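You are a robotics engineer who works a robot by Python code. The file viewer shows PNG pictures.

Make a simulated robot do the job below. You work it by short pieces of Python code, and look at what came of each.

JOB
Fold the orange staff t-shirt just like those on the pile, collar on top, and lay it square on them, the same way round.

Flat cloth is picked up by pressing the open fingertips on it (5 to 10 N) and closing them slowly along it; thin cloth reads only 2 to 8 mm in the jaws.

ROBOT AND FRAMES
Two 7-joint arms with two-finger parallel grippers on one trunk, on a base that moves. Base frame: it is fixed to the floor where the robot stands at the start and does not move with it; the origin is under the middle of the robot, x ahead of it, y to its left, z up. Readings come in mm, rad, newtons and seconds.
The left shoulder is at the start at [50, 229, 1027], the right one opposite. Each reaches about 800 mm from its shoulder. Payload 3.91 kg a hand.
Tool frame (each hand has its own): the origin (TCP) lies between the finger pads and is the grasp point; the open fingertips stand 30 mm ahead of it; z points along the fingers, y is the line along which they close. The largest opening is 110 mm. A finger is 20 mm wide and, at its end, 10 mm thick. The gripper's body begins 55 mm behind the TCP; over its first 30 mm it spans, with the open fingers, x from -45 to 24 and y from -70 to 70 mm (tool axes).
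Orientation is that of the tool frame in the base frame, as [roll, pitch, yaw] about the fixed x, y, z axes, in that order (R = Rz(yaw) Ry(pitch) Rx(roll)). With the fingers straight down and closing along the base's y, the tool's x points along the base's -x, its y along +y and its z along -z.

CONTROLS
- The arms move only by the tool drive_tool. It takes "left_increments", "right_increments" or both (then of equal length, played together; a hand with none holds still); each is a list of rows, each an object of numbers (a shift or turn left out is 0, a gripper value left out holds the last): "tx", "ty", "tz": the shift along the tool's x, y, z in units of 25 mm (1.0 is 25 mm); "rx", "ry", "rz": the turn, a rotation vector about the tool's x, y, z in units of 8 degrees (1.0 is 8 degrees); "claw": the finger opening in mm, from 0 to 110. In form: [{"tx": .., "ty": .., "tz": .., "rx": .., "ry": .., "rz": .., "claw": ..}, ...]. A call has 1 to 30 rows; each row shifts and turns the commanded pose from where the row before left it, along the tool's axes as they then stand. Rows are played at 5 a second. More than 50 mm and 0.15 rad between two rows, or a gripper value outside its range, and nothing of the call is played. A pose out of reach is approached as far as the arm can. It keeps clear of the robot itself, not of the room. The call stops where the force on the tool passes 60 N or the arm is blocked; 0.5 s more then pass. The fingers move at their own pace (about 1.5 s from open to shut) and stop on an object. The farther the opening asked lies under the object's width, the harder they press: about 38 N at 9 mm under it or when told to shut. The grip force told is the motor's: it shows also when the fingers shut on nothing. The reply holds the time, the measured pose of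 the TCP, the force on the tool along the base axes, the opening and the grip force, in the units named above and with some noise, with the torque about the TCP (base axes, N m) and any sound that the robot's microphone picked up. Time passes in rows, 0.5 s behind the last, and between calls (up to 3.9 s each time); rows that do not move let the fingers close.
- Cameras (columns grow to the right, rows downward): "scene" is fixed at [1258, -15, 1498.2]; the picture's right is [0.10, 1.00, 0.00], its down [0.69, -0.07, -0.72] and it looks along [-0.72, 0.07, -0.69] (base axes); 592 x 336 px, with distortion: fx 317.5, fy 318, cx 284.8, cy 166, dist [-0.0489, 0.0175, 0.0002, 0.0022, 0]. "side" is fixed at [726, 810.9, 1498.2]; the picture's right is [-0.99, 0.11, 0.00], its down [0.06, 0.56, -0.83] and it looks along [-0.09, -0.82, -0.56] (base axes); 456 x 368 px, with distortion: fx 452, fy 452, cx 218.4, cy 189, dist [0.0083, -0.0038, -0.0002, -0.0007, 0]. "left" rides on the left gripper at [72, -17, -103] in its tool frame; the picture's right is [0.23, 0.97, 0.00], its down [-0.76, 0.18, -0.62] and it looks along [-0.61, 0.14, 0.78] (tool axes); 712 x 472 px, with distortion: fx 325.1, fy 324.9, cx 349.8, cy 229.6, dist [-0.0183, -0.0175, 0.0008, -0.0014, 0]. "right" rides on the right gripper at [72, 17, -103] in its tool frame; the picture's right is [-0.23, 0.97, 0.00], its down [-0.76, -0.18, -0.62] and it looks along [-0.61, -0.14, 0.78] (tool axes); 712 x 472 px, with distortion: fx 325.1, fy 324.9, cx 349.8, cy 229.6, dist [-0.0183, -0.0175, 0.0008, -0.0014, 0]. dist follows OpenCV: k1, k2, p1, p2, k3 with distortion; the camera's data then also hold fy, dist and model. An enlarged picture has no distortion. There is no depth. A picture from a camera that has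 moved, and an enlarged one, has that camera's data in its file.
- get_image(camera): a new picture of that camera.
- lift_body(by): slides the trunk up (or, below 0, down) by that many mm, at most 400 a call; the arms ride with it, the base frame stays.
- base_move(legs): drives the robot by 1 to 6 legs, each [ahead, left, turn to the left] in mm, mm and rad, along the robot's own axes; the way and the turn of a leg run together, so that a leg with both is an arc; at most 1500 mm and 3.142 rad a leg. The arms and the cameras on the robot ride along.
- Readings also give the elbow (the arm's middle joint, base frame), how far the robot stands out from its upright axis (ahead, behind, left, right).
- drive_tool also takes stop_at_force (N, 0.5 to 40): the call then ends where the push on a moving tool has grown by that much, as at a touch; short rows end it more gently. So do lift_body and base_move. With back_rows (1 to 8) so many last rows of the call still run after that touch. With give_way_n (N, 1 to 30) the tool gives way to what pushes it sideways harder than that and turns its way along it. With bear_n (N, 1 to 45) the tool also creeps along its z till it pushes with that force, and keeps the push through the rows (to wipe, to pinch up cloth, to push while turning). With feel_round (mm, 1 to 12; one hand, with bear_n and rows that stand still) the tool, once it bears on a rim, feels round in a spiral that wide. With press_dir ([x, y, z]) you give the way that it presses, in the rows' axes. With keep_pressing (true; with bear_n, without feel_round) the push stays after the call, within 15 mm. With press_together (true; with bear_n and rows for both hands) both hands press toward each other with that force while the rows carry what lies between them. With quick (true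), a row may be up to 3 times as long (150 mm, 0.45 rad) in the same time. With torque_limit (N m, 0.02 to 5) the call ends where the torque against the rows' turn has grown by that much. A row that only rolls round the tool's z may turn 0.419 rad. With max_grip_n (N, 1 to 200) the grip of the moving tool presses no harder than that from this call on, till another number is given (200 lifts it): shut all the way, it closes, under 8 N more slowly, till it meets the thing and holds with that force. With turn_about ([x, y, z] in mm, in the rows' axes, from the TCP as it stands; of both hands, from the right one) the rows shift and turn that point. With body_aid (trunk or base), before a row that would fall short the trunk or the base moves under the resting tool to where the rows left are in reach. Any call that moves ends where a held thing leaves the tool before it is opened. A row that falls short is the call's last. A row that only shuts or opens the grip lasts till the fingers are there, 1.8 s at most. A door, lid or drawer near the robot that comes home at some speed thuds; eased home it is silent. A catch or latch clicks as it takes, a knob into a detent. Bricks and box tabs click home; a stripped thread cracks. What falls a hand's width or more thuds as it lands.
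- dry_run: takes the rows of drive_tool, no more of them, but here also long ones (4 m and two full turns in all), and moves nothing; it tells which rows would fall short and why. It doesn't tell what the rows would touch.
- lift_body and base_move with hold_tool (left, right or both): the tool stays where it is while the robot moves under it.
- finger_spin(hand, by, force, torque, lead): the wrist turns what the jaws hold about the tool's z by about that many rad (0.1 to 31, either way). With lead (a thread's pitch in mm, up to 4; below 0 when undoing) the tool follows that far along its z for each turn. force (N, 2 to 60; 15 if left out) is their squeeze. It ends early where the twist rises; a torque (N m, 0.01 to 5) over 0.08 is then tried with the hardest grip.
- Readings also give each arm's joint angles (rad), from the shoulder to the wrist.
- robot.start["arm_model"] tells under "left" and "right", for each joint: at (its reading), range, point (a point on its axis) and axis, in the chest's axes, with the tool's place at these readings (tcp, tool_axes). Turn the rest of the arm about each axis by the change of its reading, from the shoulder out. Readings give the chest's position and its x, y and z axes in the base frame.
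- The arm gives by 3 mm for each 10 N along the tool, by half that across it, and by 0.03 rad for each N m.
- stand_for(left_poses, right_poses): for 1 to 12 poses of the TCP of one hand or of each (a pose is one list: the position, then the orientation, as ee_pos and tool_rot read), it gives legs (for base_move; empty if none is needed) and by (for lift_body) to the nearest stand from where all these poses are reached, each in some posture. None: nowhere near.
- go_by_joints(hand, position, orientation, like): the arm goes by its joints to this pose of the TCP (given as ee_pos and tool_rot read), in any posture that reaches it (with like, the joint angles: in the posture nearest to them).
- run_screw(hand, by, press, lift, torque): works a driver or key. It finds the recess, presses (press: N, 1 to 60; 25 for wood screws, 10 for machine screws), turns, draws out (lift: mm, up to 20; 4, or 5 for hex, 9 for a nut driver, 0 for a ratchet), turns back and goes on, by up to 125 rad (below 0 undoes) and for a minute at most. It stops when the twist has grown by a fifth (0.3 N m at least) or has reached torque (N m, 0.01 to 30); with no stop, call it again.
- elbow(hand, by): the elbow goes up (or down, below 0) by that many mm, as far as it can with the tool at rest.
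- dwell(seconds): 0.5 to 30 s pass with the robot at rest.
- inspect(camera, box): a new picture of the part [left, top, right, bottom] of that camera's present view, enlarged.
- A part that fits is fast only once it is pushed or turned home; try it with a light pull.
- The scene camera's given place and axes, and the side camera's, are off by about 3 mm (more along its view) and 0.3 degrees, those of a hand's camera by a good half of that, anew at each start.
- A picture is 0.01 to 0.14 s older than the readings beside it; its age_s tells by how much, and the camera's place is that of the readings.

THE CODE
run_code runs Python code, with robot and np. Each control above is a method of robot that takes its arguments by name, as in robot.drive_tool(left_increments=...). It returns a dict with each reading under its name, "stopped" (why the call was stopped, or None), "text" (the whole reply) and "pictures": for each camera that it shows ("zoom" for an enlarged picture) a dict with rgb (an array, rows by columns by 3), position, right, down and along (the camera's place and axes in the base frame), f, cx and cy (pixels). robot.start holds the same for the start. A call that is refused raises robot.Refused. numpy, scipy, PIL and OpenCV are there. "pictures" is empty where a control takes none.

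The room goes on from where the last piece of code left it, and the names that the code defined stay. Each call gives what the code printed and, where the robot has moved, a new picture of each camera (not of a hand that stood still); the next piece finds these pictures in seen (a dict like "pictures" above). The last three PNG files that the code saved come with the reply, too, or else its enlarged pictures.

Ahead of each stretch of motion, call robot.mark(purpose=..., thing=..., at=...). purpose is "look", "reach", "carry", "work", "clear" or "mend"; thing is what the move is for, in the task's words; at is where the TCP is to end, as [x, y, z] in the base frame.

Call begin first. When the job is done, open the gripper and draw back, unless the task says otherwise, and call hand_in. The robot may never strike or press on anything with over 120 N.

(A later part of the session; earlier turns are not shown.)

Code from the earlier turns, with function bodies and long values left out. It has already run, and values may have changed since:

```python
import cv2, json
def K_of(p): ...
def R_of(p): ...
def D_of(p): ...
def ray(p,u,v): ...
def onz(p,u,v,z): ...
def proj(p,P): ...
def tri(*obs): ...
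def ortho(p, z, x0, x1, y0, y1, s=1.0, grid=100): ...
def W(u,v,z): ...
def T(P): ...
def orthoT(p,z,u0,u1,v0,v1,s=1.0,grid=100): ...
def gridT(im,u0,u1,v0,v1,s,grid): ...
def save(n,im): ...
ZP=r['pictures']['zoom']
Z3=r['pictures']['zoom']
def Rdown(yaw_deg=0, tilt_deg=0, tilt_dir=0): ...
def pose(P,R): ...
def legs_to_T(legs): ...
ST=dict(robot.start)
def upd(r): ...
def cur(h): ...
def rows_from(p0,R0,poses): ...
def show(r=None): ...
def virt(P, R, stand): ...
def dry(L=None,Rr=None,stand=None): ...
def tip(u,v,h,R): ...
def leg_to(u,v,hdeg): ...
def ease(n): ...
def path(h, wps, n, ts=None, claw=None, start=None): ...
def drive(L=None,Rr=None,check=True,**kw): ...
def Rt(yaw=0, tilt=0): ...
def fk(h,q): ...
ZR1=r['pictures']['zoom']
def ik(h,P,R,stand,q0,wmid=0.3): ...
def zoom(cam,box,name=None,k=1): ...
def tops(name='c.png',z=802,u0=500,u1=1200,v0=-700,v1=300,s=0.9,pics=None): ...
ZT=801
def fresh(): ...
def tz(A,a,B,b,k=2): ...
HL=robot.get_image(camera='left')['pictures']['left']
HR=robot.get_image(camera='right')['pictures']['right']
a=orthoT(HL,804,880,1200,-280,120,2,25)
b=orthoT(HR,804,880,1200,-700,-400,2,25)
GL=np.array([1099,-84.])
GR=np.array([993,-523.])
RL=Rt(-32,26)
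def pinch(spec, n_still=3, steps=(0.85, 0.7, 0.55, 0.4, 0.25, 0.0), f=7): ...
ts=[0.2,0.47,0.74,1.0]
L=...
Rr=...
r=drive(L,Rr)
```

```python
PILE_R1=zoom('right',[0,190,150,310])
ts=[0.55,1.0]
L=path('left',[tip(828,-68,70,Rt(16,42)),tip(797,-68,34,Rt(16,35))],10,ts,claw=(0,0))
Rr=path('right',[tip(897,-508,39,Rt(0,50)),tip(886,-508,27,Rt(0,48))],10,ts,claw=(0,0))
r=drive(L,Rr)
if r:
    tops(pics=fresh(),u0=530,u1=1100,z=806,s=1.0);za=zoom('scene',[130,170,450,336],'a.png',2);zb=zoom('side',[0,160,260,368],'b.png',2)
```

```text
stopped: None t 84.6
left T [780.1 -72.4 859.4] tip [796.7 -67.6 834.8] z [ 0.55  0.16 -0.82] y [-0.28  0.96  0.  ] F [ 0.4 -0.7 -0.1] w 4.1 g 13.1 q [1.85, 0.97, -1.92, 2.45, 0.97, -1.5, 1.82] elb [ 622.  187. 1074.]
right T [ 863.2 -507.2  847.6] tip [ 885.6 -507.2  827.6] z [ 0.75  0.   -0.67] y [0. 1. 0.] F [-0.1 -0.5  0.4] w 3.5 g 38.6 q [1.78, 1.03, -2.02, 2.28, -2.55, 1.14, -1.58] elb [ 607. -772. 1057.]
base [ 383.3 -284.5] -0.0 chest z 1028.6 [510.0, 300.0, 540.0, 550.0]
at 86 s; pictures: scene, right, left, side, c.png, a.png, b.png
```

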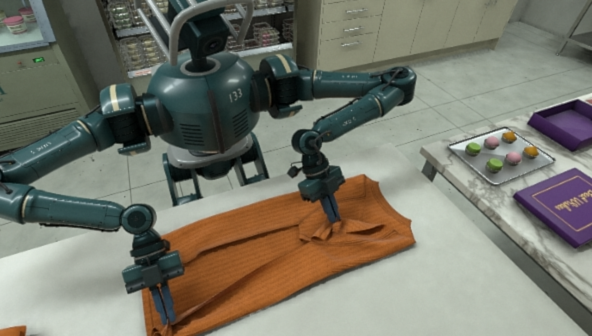

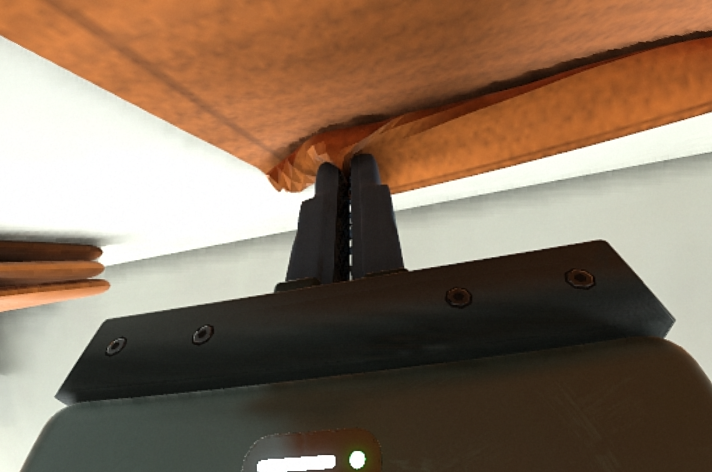

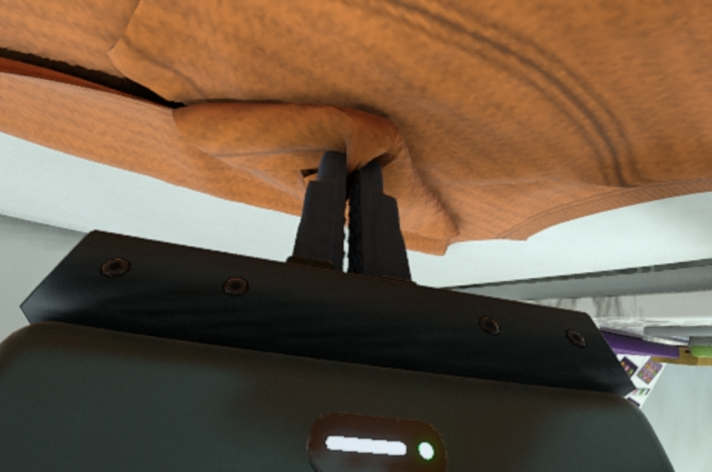

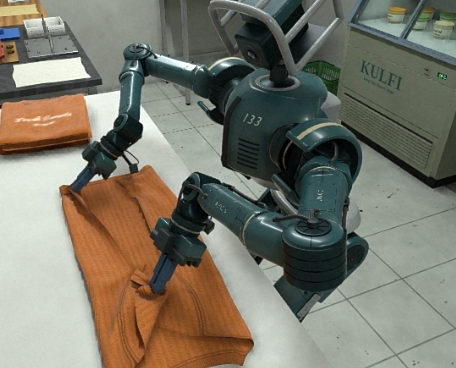

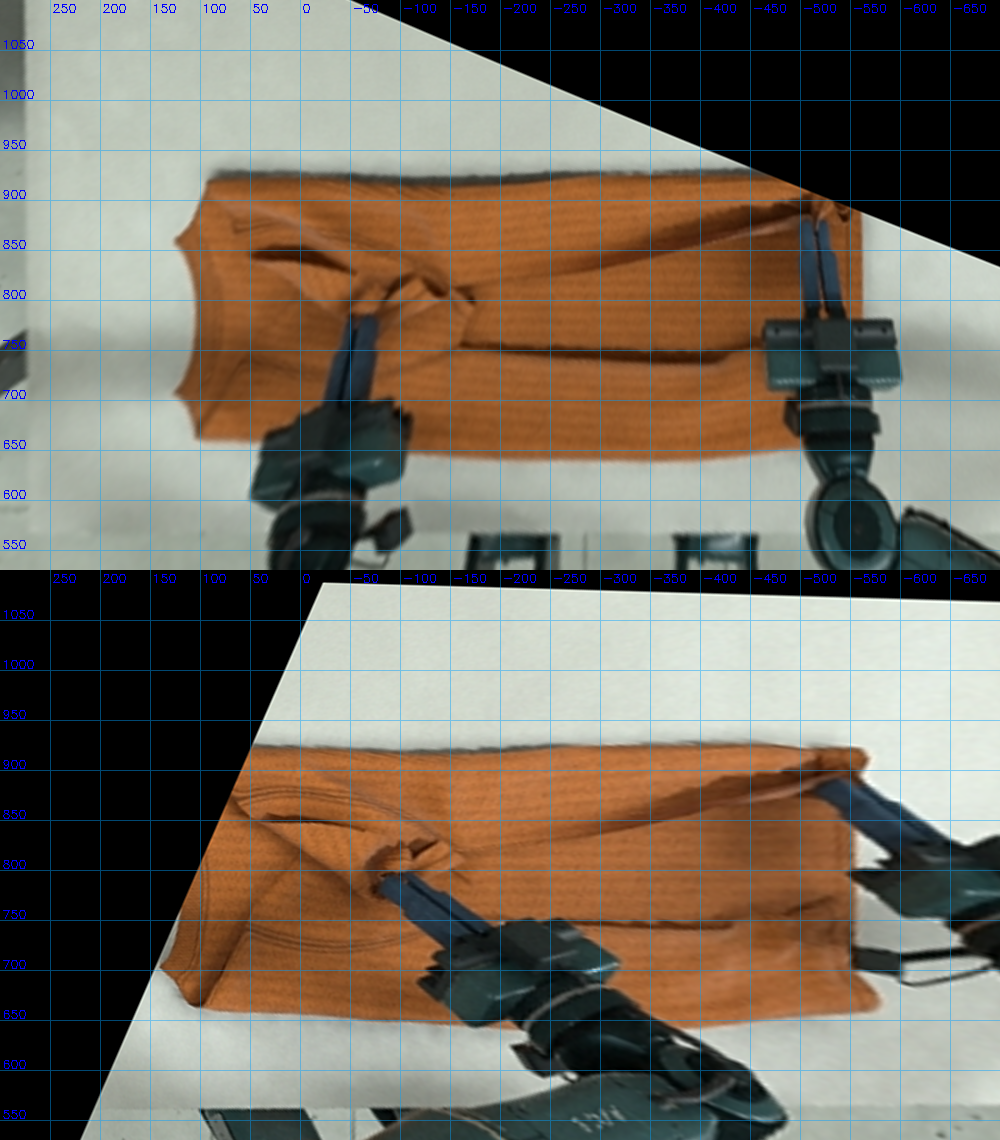

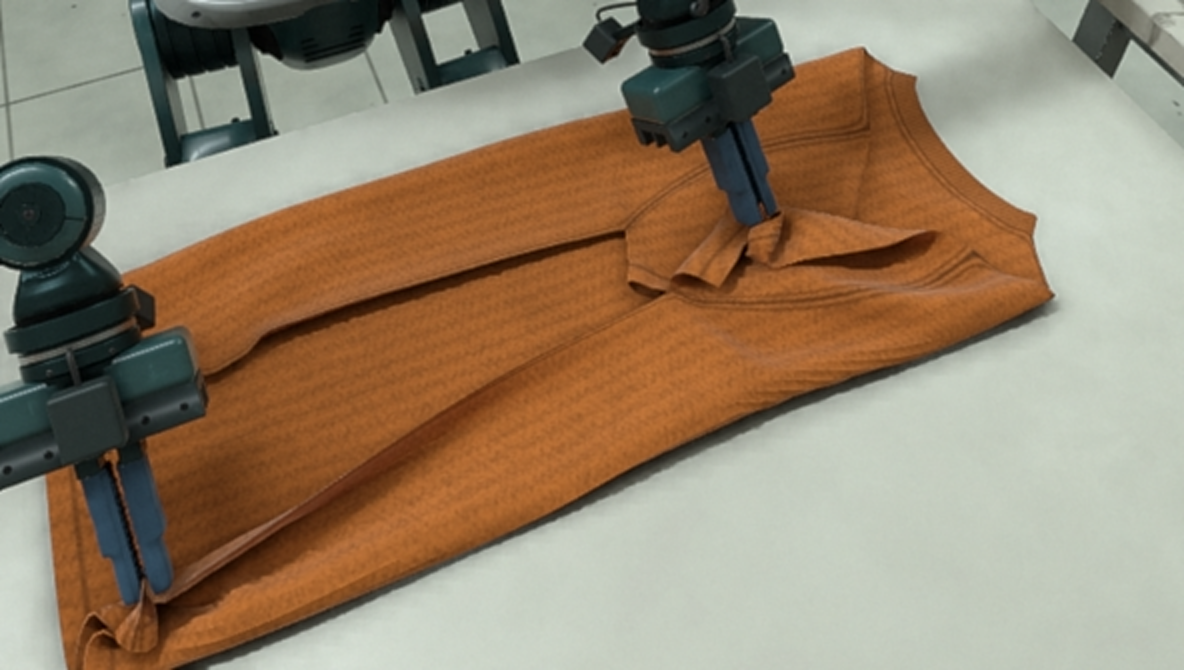

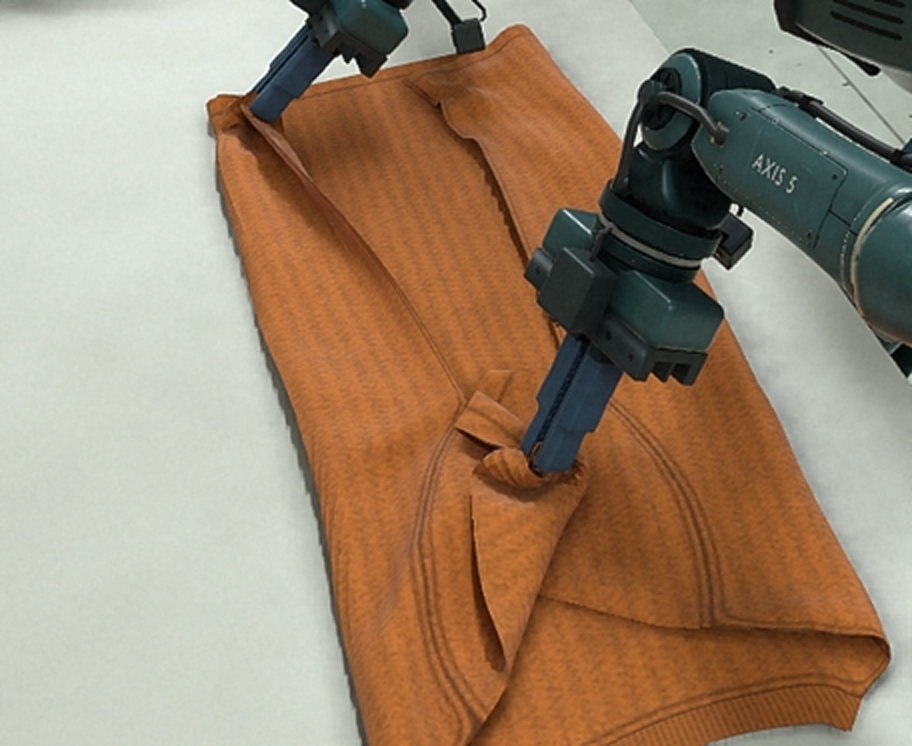

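```python
robot.mark(purpose='clear',thing='far flap of the orange t-shirt',at=W(880,-85,ZT+85).tolist())
r=robot.drive_tool(left_increments=[dict(claw=34.)],right_increments=[dict(claw=30.)]);show(r)
ts=[0.4,1.0]
L=path('left',[tip(795,-70,72,Rt(12,28)),tip(885,-88,62,Rt(0,18))],10,ts,claw=(34,36));Rr=path('right',[tip(875,-508,62,Rt(0,38)),tip(945,-512,55,Rt(0,20))],10,ts,claw=(30,28))
r=drive(L,Rr)
za=zoom('scene',[285,195,405,263],'a.png',2);zb=zoom('side',[80,245,200,345],'b.png',2);zr=zoom('right',[200,0,500,200],'c.png',1.5)
```

```text
stopped: None t 91.3
left T [780.2 -72.4 859.6] tip [796.8 -67.7 835. ] z [ 0.55  0.16 -0.82] y [-0.27  0.96 -0.  ] F [-0.1 -0.3 -0.1] w 34.0 g 0.1 q [1.85, 0.97, -1.92, 2.45, 0.97, -1.5, 1.82] elb [ 622.  187. 1074.]
right T [ 863.3 -507.4  847.8] tip [ 885.7 -507.3  827.9] z [ 0.75  0.   -0.66] y [-0.  1.  0.] F [ 0.1 -0.3  0.4] w 30.5 g 0.1 q [1.78, 1.03, -2.02, 2.28, -2.55, 1.14, -1.58] elb [ 607. -772. 1057.]
base [ 383.3 -284.4] -0.0 chest z 1028.5 [510.0, 300.0, 540.0, 550.0]
stopped: None t 93.8
left T [875.7 -88.4 890.7] tip [884.9 -88.4 862.1] z [ 0.31 -0.   -0.95] y [-0.  1. -0.] F [-0.2 -0.4  0.2] w 34.0 g 0.0 q [1.88, 0.84, -1.81, 1.91, 1.49, -1.34, 1.08] elb [ 649.  160. 1090.]
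right T [ 935.3 -512.   883.9] tip [ 945.3 -512.   855.6] z [ 0.34  0.   -0.94] y [-0.01  1.   -0.  ] F [-0.3 -0.4  0. ] w 27.5 g 0.1 q [1.91, 0.78, -1.92, 1.67, -1.61, 1.22, -2.25] elb [ 657. -720. 1097.]
base [ 383.3 -284.4] -0.0 chest z 1027.2 [570.0, 300.0, 510.0, 500.0]
at 94 s; pictures: scene, right, left, side, a.png, b.png, c.png
```

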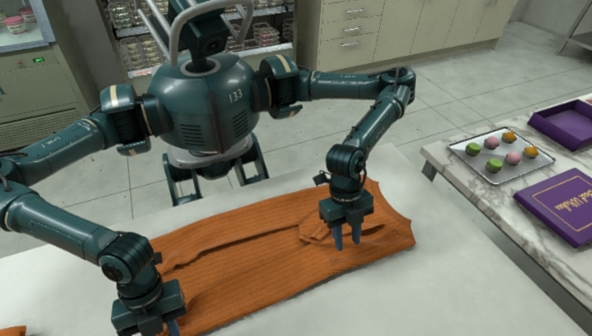

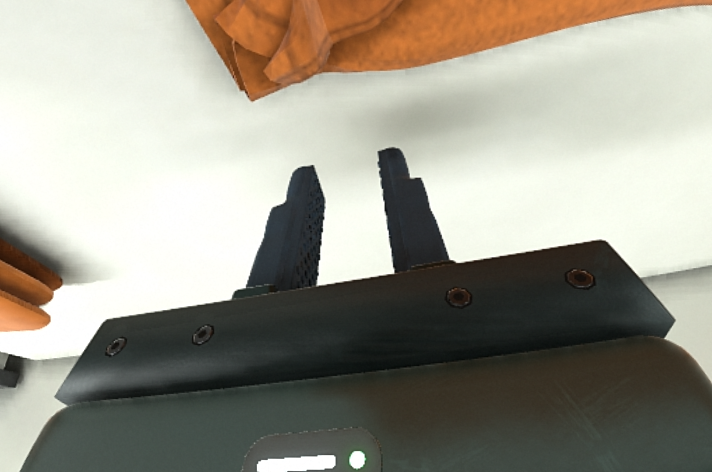

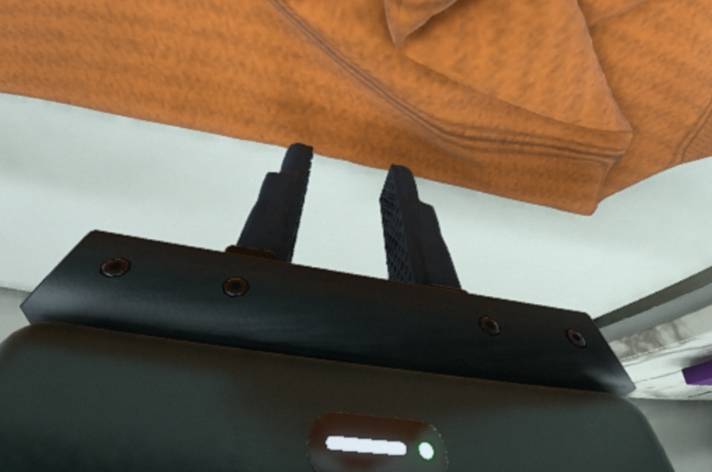

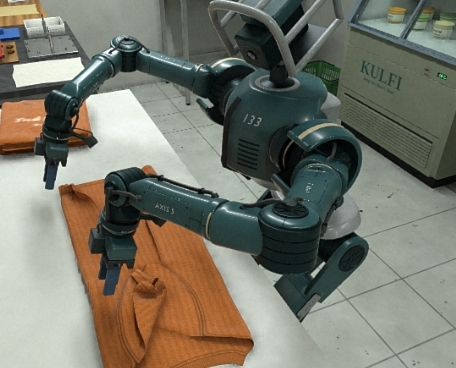

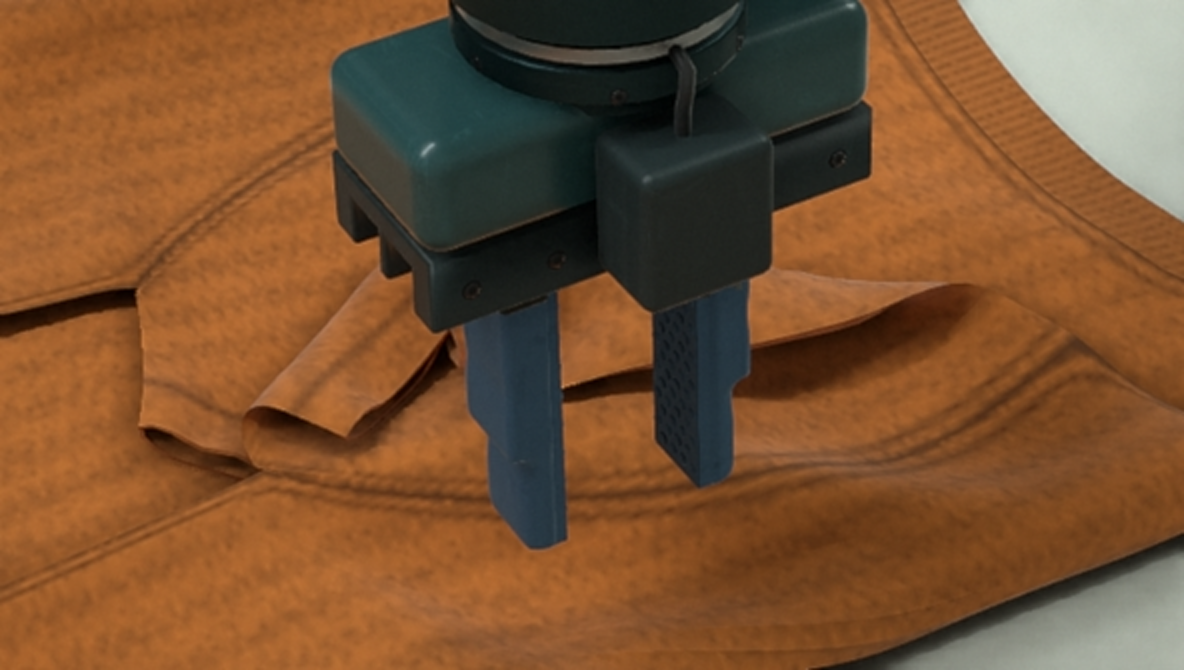

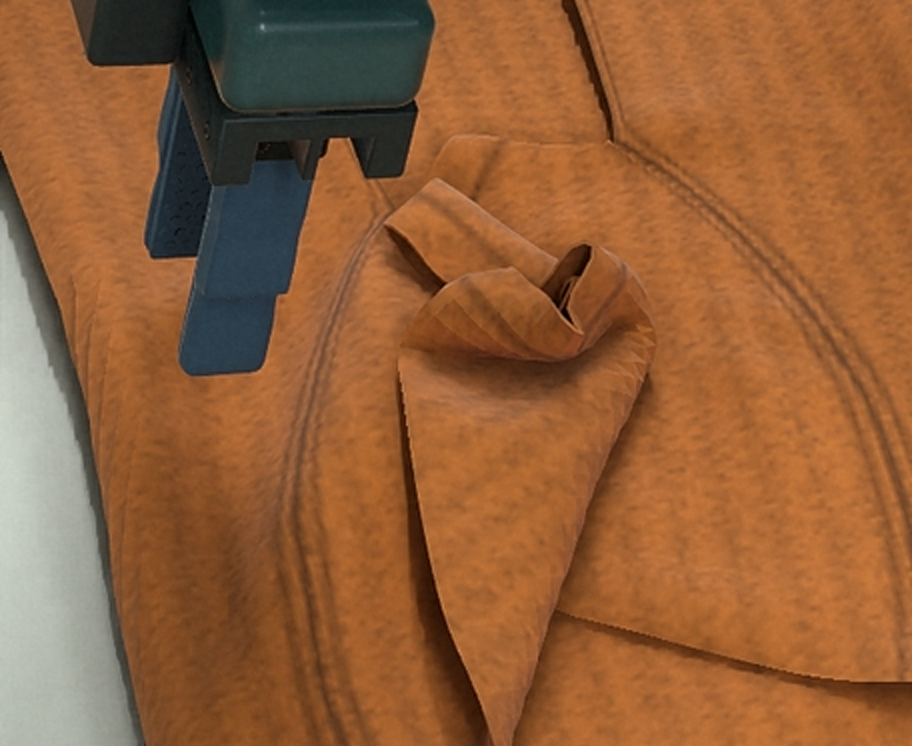

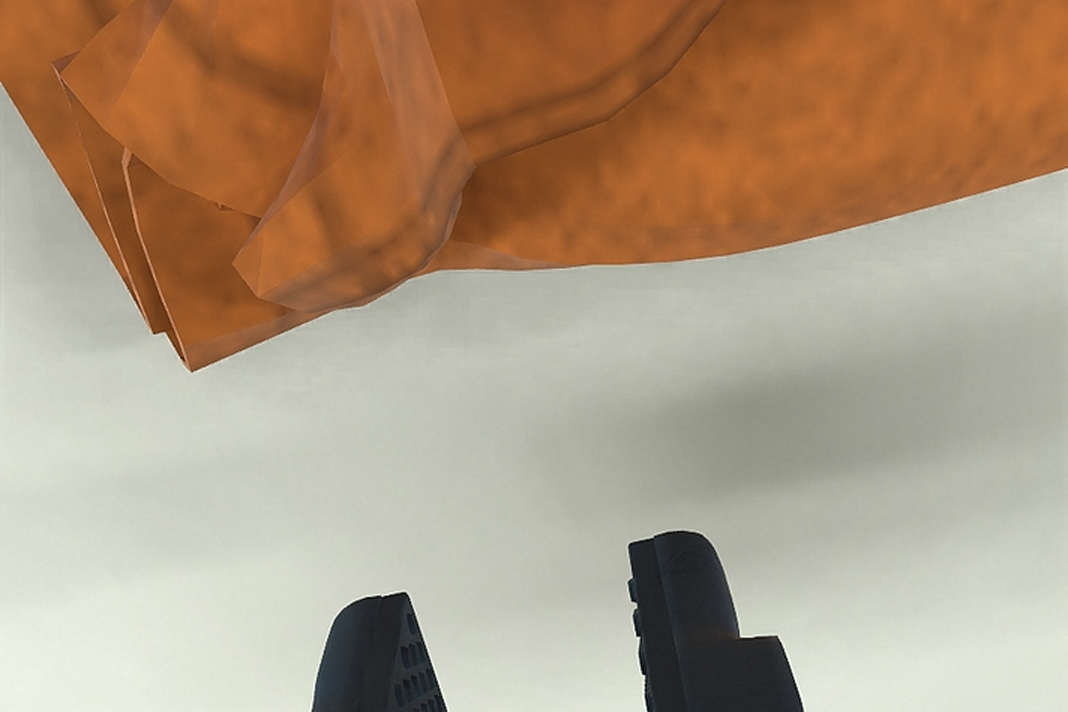

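```python
HL=seen['left'];HR=seen['right']
def tz2(A,a,ka,B,b,kb):
    X,e=tri((A,a[0]/ka,a[1]/ka),(B,b[0]/kb,b[1]/kb));t=T(X);t[2]-=ZT;return t.round(1),e
print('D',tz2(za,(347,436),2,zb,(385,226),2))
print('Dfold',tz2(za,(250,408),2,zb,(436,179),2))
print('C',tz2(HL,(399,48),1,zb,(400,346),2))
print('B',tz2(HL,(632,131),1,za,(965,285),2))
zs=zoom('side',[45,165,125,230],'a.png',2)
save('b.png',np.hstack([orthoT(zb,822,700,950,-200,100,2,25),orthoT(HR,818,700,950,-650,-350,2,25)]))
```

```text
D (array([ 828.6, -132.5,   21.1]), [0.1, 0.1])
Dfold (array([ 809.5, -149.9,   16.6]), [0.3, 0.3])
C (array([837.8, -80.4,  28.5]), [0.8, 0.8])
B (array([848.2,  43.8,  22.2]), [4.4, 4.4])
at 94 s; pictures: a.png, b.png
```

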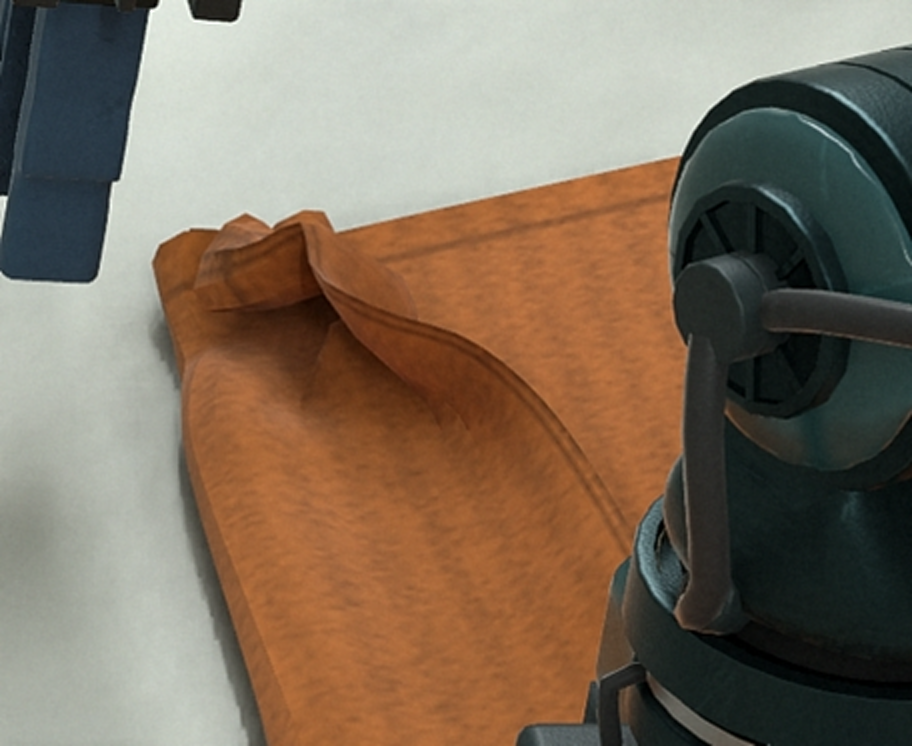

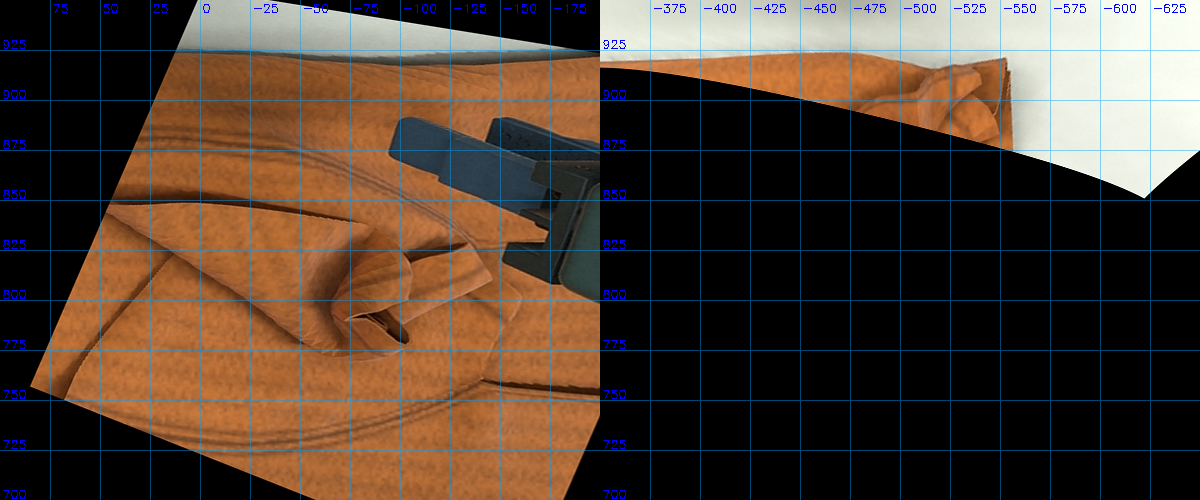

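```python
robot.mark(purpose='work',thing='orange t-shirt: smooth the far sleeve and hem corner flat',at=W(700,-75,ZT+100).tolist())
ts=[0.16,0.52,0.8,1.0]
L=path('left',[tip(866,-88,23,Rt(0,16)),tip(780,-82,20,Rt(0,12)),tip(716,-74,16,Rt(0,6)),tip(695,-60,80,Rt(0,0))],26,ts,claw=(36,36))
Rr=path('right',[tip(928,-514,23,Rt(0,18)),tip(868,-518,17,Rt(0,14)),tip(822,-522,14,Rt(0,10)),tip(800,-500,80,Rt(0,2))],26,ts,claw=(28,28))
r=drive(L,Rr)
tops(pics=fresh(),u0=530,u1=1100,z=806,s=1.0);za=zoom('scene',[130,170,450,336],'a.png',2);zb=zoom('side',[30,160,290,368],'b.png',2)
```

```text
stopped: None t 99.5
left T [694.9 -59.9 911.6] tip [694.9 -59.9 881.6] z [ 0.  0. -1.] y [0. 1. 0.] F [-0.3  0.1  0.5] w 34.0 g 0.0 q [2.0, 1.13, -1.74, 2.36, 1.86, -1.6, 1.22] elb [ 574.  215. 1088.]
right T [ 798.6 -500.1  910.7] tip [ 799.7 -500.1  880.7] z [ 0.04  0.   -1.  ] y [0. 1. 0.] F [-0.7 -0.4 -0.2] w 27.5 g 0.2 q [2.03, 0.91, -1.89, 2.0, -1.32, 1.48, -2.1] elb [ 622. -747. 1115.]
base [ 383.3 -284.4] -0.0 chest z 1028.2 [460.0, 300.0, 560.0, 530.0]
at 100 s; pictures: scene, right, left, side, c.png, a.png, b.png
```

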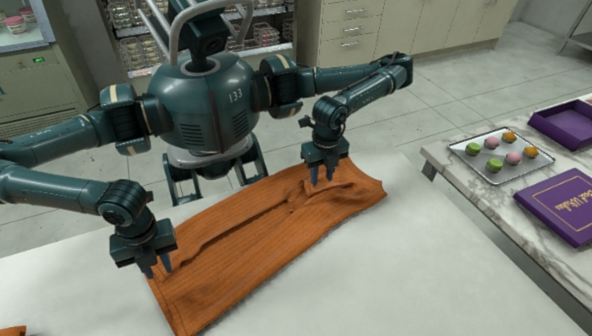

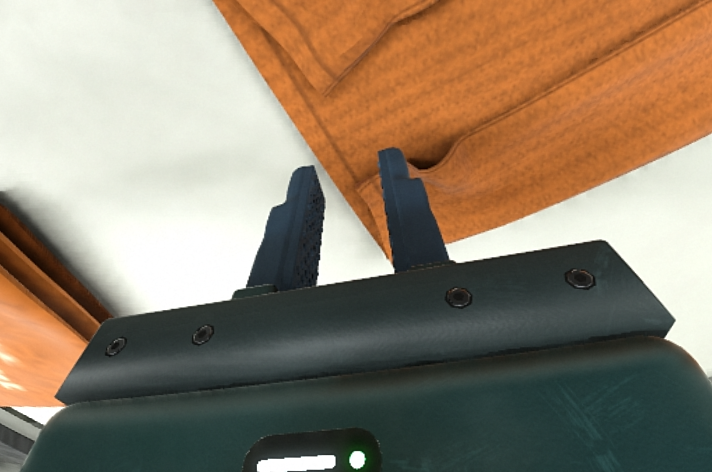

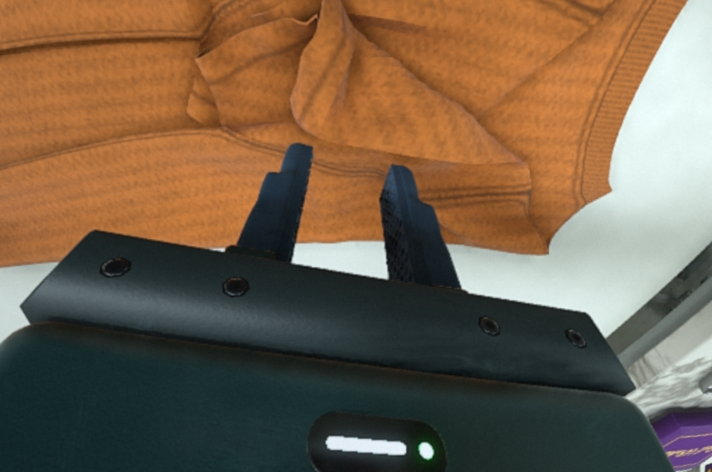

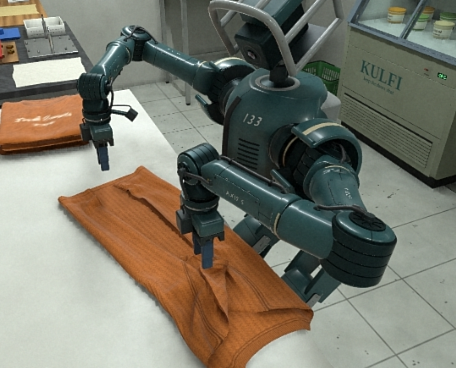

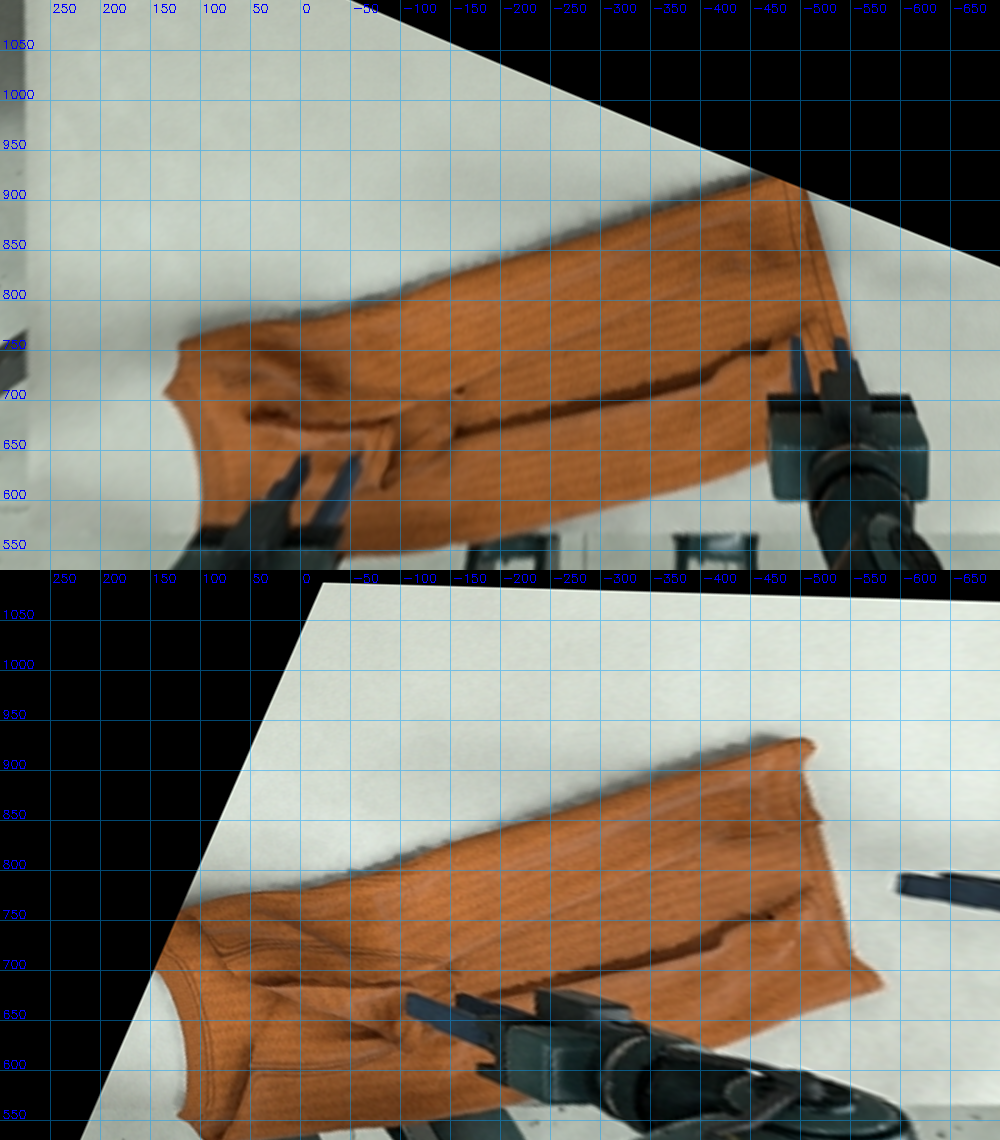

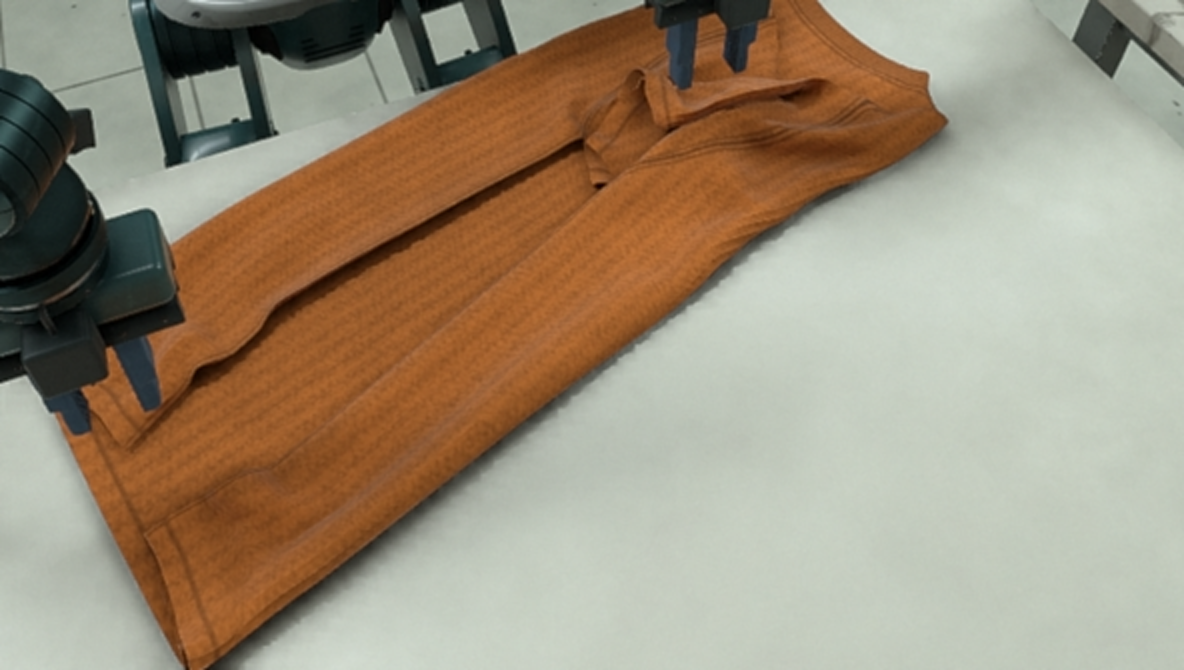

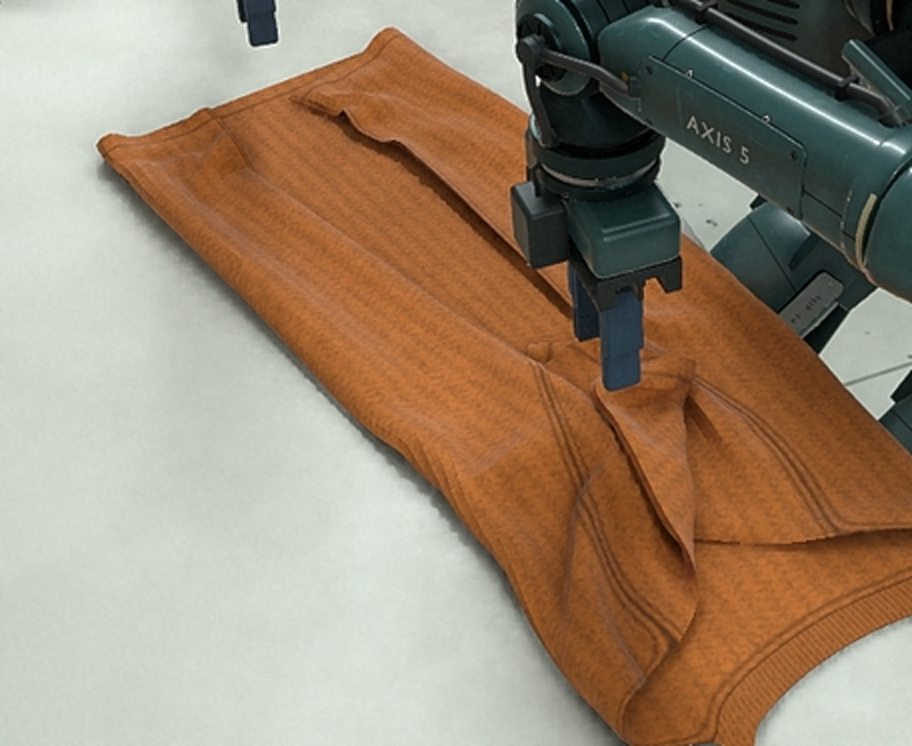

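```python
zb=zoom('side',[150,240,320,368],'b.png',2);za=zoom('scene',[270,145,400,240],'a.png',2)
HL=seen['left'];HR=seen['right'];F2=dict(seen)
zs=zoom('side',[40,150,330,368])
a=orthoT(zs,809,480,980,-620,200,1.3,50);b=orthoT(HL,809,480,980,-620,200,1.3,50);save('c.png',np.vstack([a,b]))
```

```text
at 100 s; pictures: b.png, a.png, c.png
```

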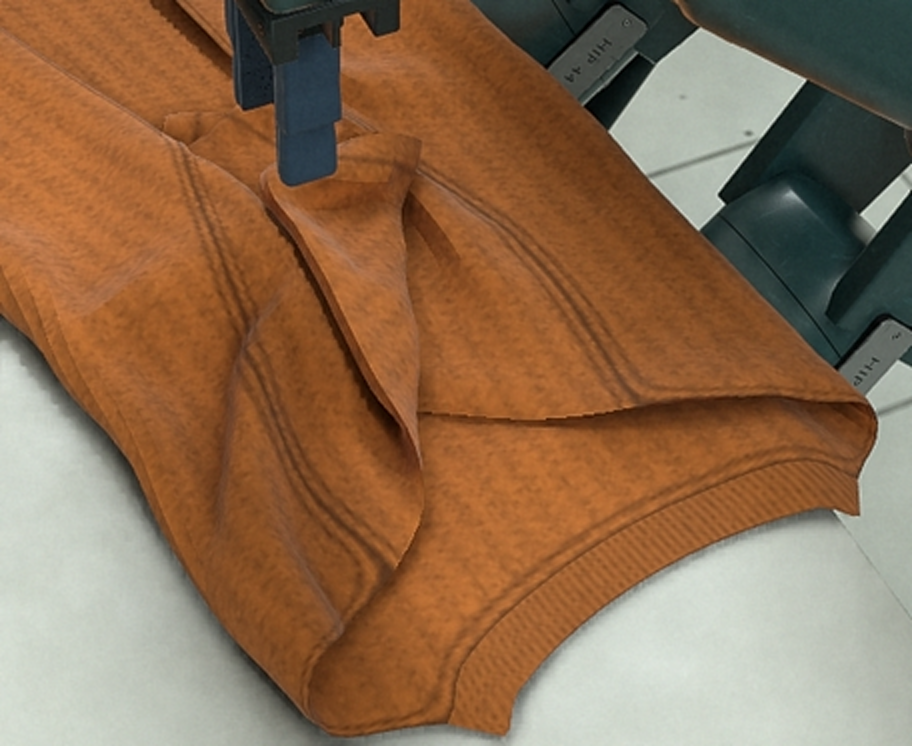

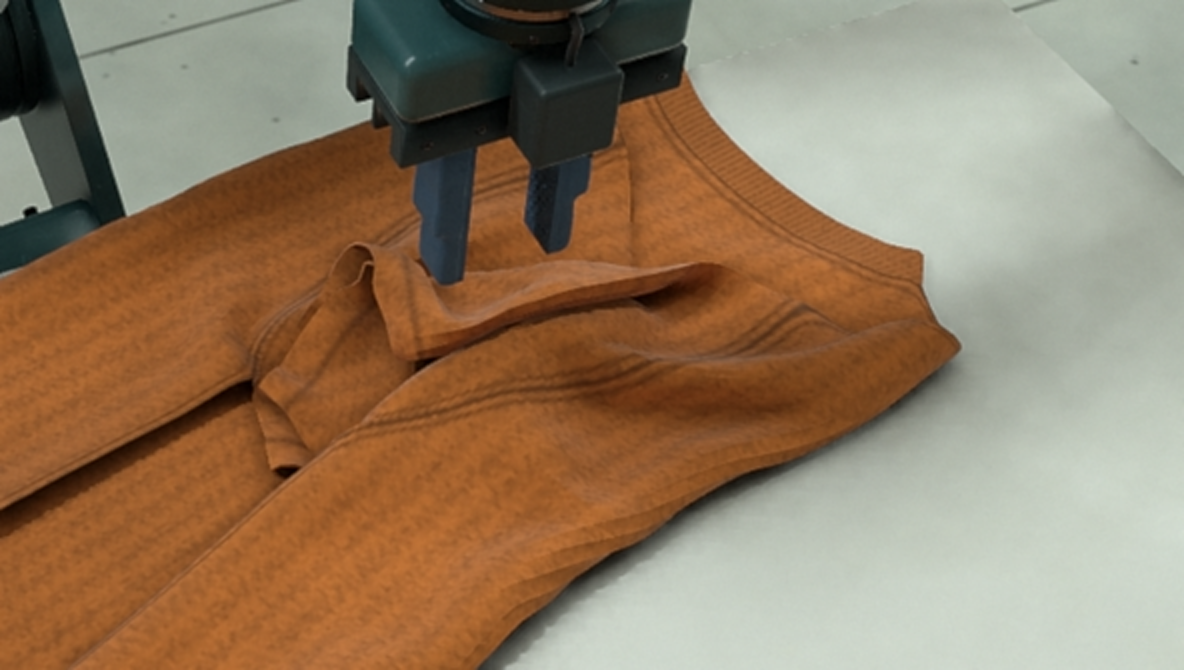

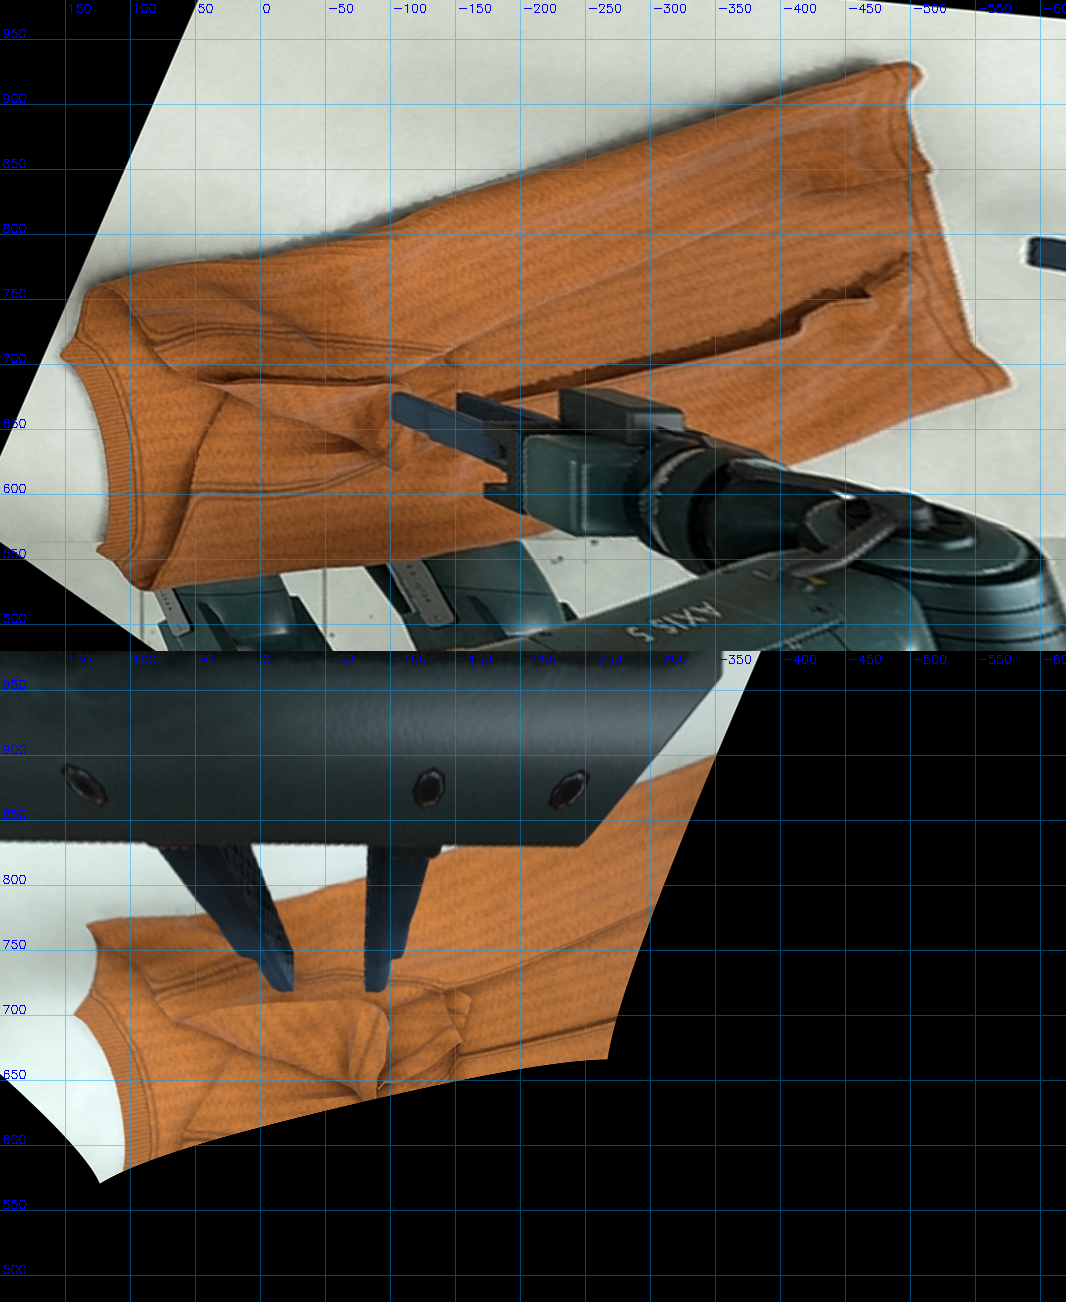

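```python
for n,a,b in [('arch',(358,243),(418,142)),('C',(410,358),(265,178)),('noseB',(715,265),(420,468)),('B',(800,303),(395,565)),('farcorner',(960,345),(328,733)),('fartip',(921,251),(506,735)),('E',(335,438),(183,146))]:
    print(n,tz2(za,a,2,zb,b,2))
save('a.png',cv2.resize(PILE_R1['rgb'],None,fx=1.5,fy=1.5))
zp=zoom('right',[0,170,200,430],'b.png',1.5)
```

```text
arch (array([626.3, -88.8,  23.1]), [0.6, 0.6])
C (array([689.8, -95.6,  21.4]), [0.9, 0.9])
noseB (array([687.2,  49.7,  10.8]), [0.9, 0.9])
B (array([710.4,  77.5,   0.8]), [0.7, 0.7])
farcorner (array([ 7.554e+02,  1.266e+02, -7.000e-01]), [0.1, 0.1])
fartip (array([701.3, 146.9,  -5.7]), [0.2, 0.2])
E (array([ 709.2, -136.3,   11.6]), [0.1, 0.1])
at 100 s; pictures: a.png, b.png
```

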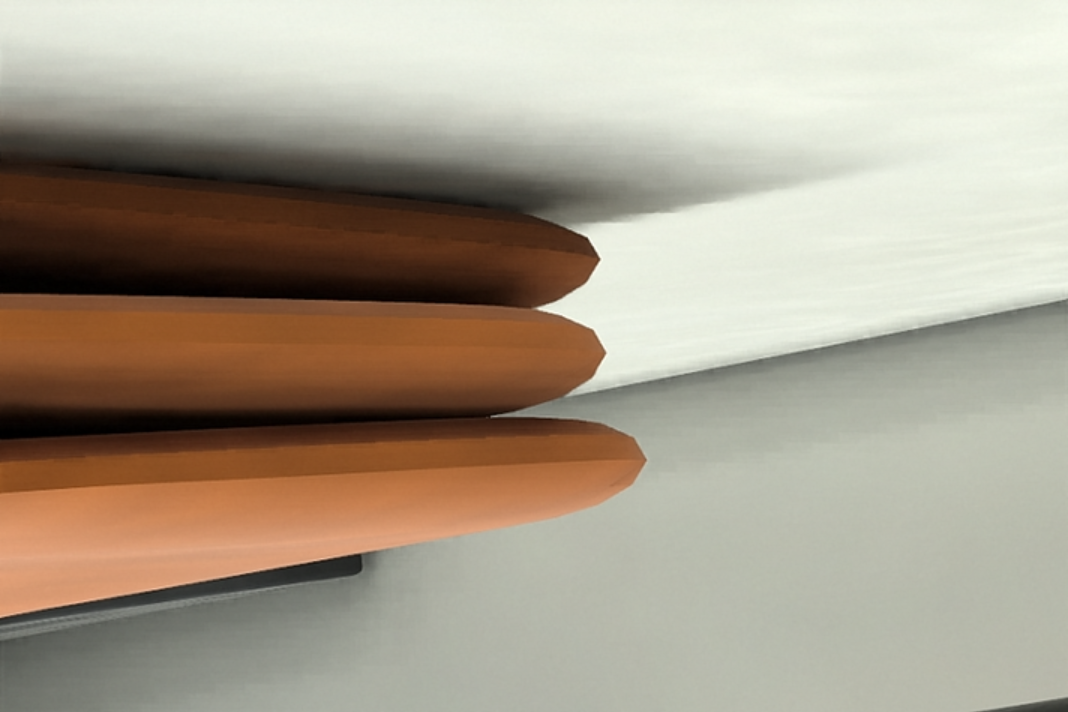

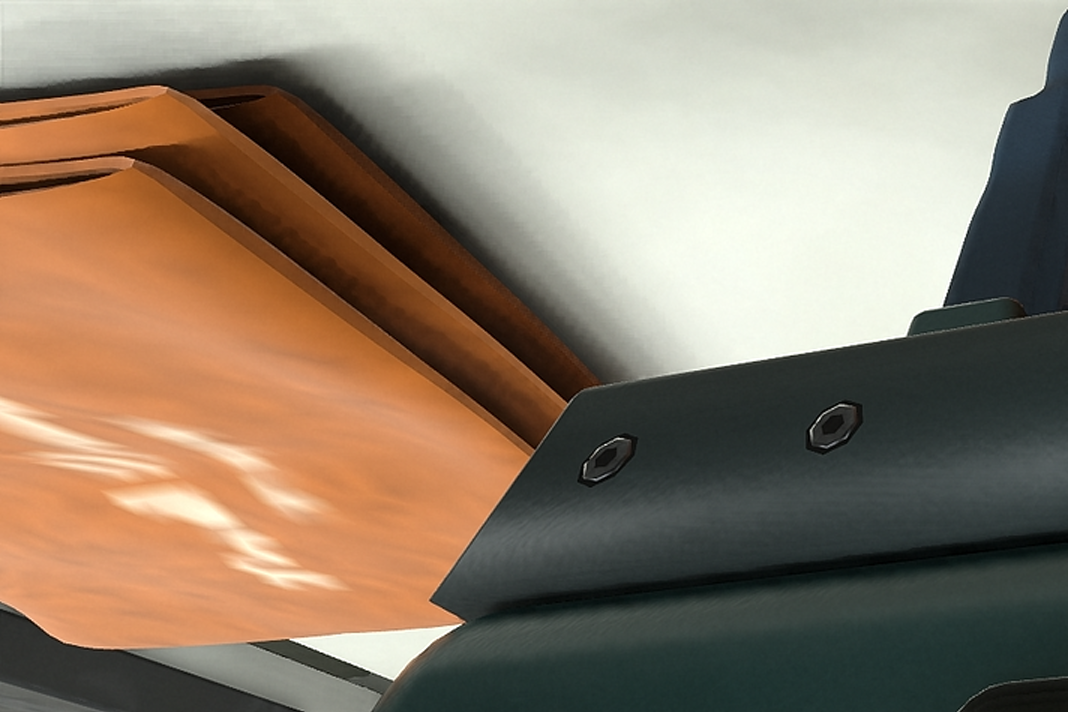

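```python
def t3(*o):
    X,e=tri(*[(p,u/k,v/k) for p,u,v,k in o]);return T(X).round(1),e
print('near fold corner',t3((zp,133,162,1.5),(ZP,805,440,2),(Z3,186,262,1),(ZR1,278,142,1)))
print('mid near fold corner',t3((zp,168,88,1.5),(ZP,845,488,2),(Z3,230,257,1),(ZR1,297,86,1)))
print('bot near fold corner',t3((zp,272,89,1.5),(ZP,810,545,2),(Z3,255,331,1),(ZR1,352,70,1)))
print('far collar corner',t3((zp,75,643,1.5),(ZP,32,167,2),(ZR1,120,413,1)))
print('far neck point',t3((zp,22,611,1.5),(ZP,215,147,2),(ZR1,88,396,1)))
print('print end',t3((zp,340,586,1.5),(ZP,130,345,2)))
o,d=ray(PILE_R1,646/1.5,460/1.5)
for s in (400,430,460,490): print(T(o+s*d).round(1))
for z in (845,850,855): print(z,[T(onz(zp,u/1.5,v/1.5,z))[:2].round().tolist() for u,v in [(100,648),(280,638),(455,625),(530,448),(300,285)]])
```

```text
near fold corner (array([ 794.9, -786. ,  846.5]), [0.8, 4.3, 0.8, 3.8])
mid near fold corner (array([ 785.4, -786.7,  825.8]), [0.9, 4.6, 0.4, 3.8])
bot near fold corner (array([ 799.9, -788.4,  806.1]), [1.5, 5.1, 0.8, 3.7])
far collar corner (array([ 1030.9, -1134.6,   852.3]), [1.1, 5.8, 4.7])
far neck point (array([  965.8, -1062.6,   869.3]), [6.1, 2.5, 3.9])
print end (array([1005.3, -941.7,  853. ]), [3.1, 3.1])
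[1029.8 -785.8  857.1]
[1050.  -808.   855.6]
[1070.2 -830.1  854.1]
[1090.4 -852.3  852.6]
845 [[1056.0, -1165.0], [1069.0, -1062.0], [1077.0, -961.0], [942.0, -796.0], [846.0, -794.0]]
850 [[1046.0, -1144.0], [1058.0, -1044.0], [1067.0, -947.0], [935.0, -787.0], [842.0, -784.0]]
855 [[1036.0, -1124.0], [1048.0, -1027.0], [1056.0, -932.0], [929.0, -778.0], [838.0, -775.0]]
at 100 s; pictures: none, as the robot has not moved
```

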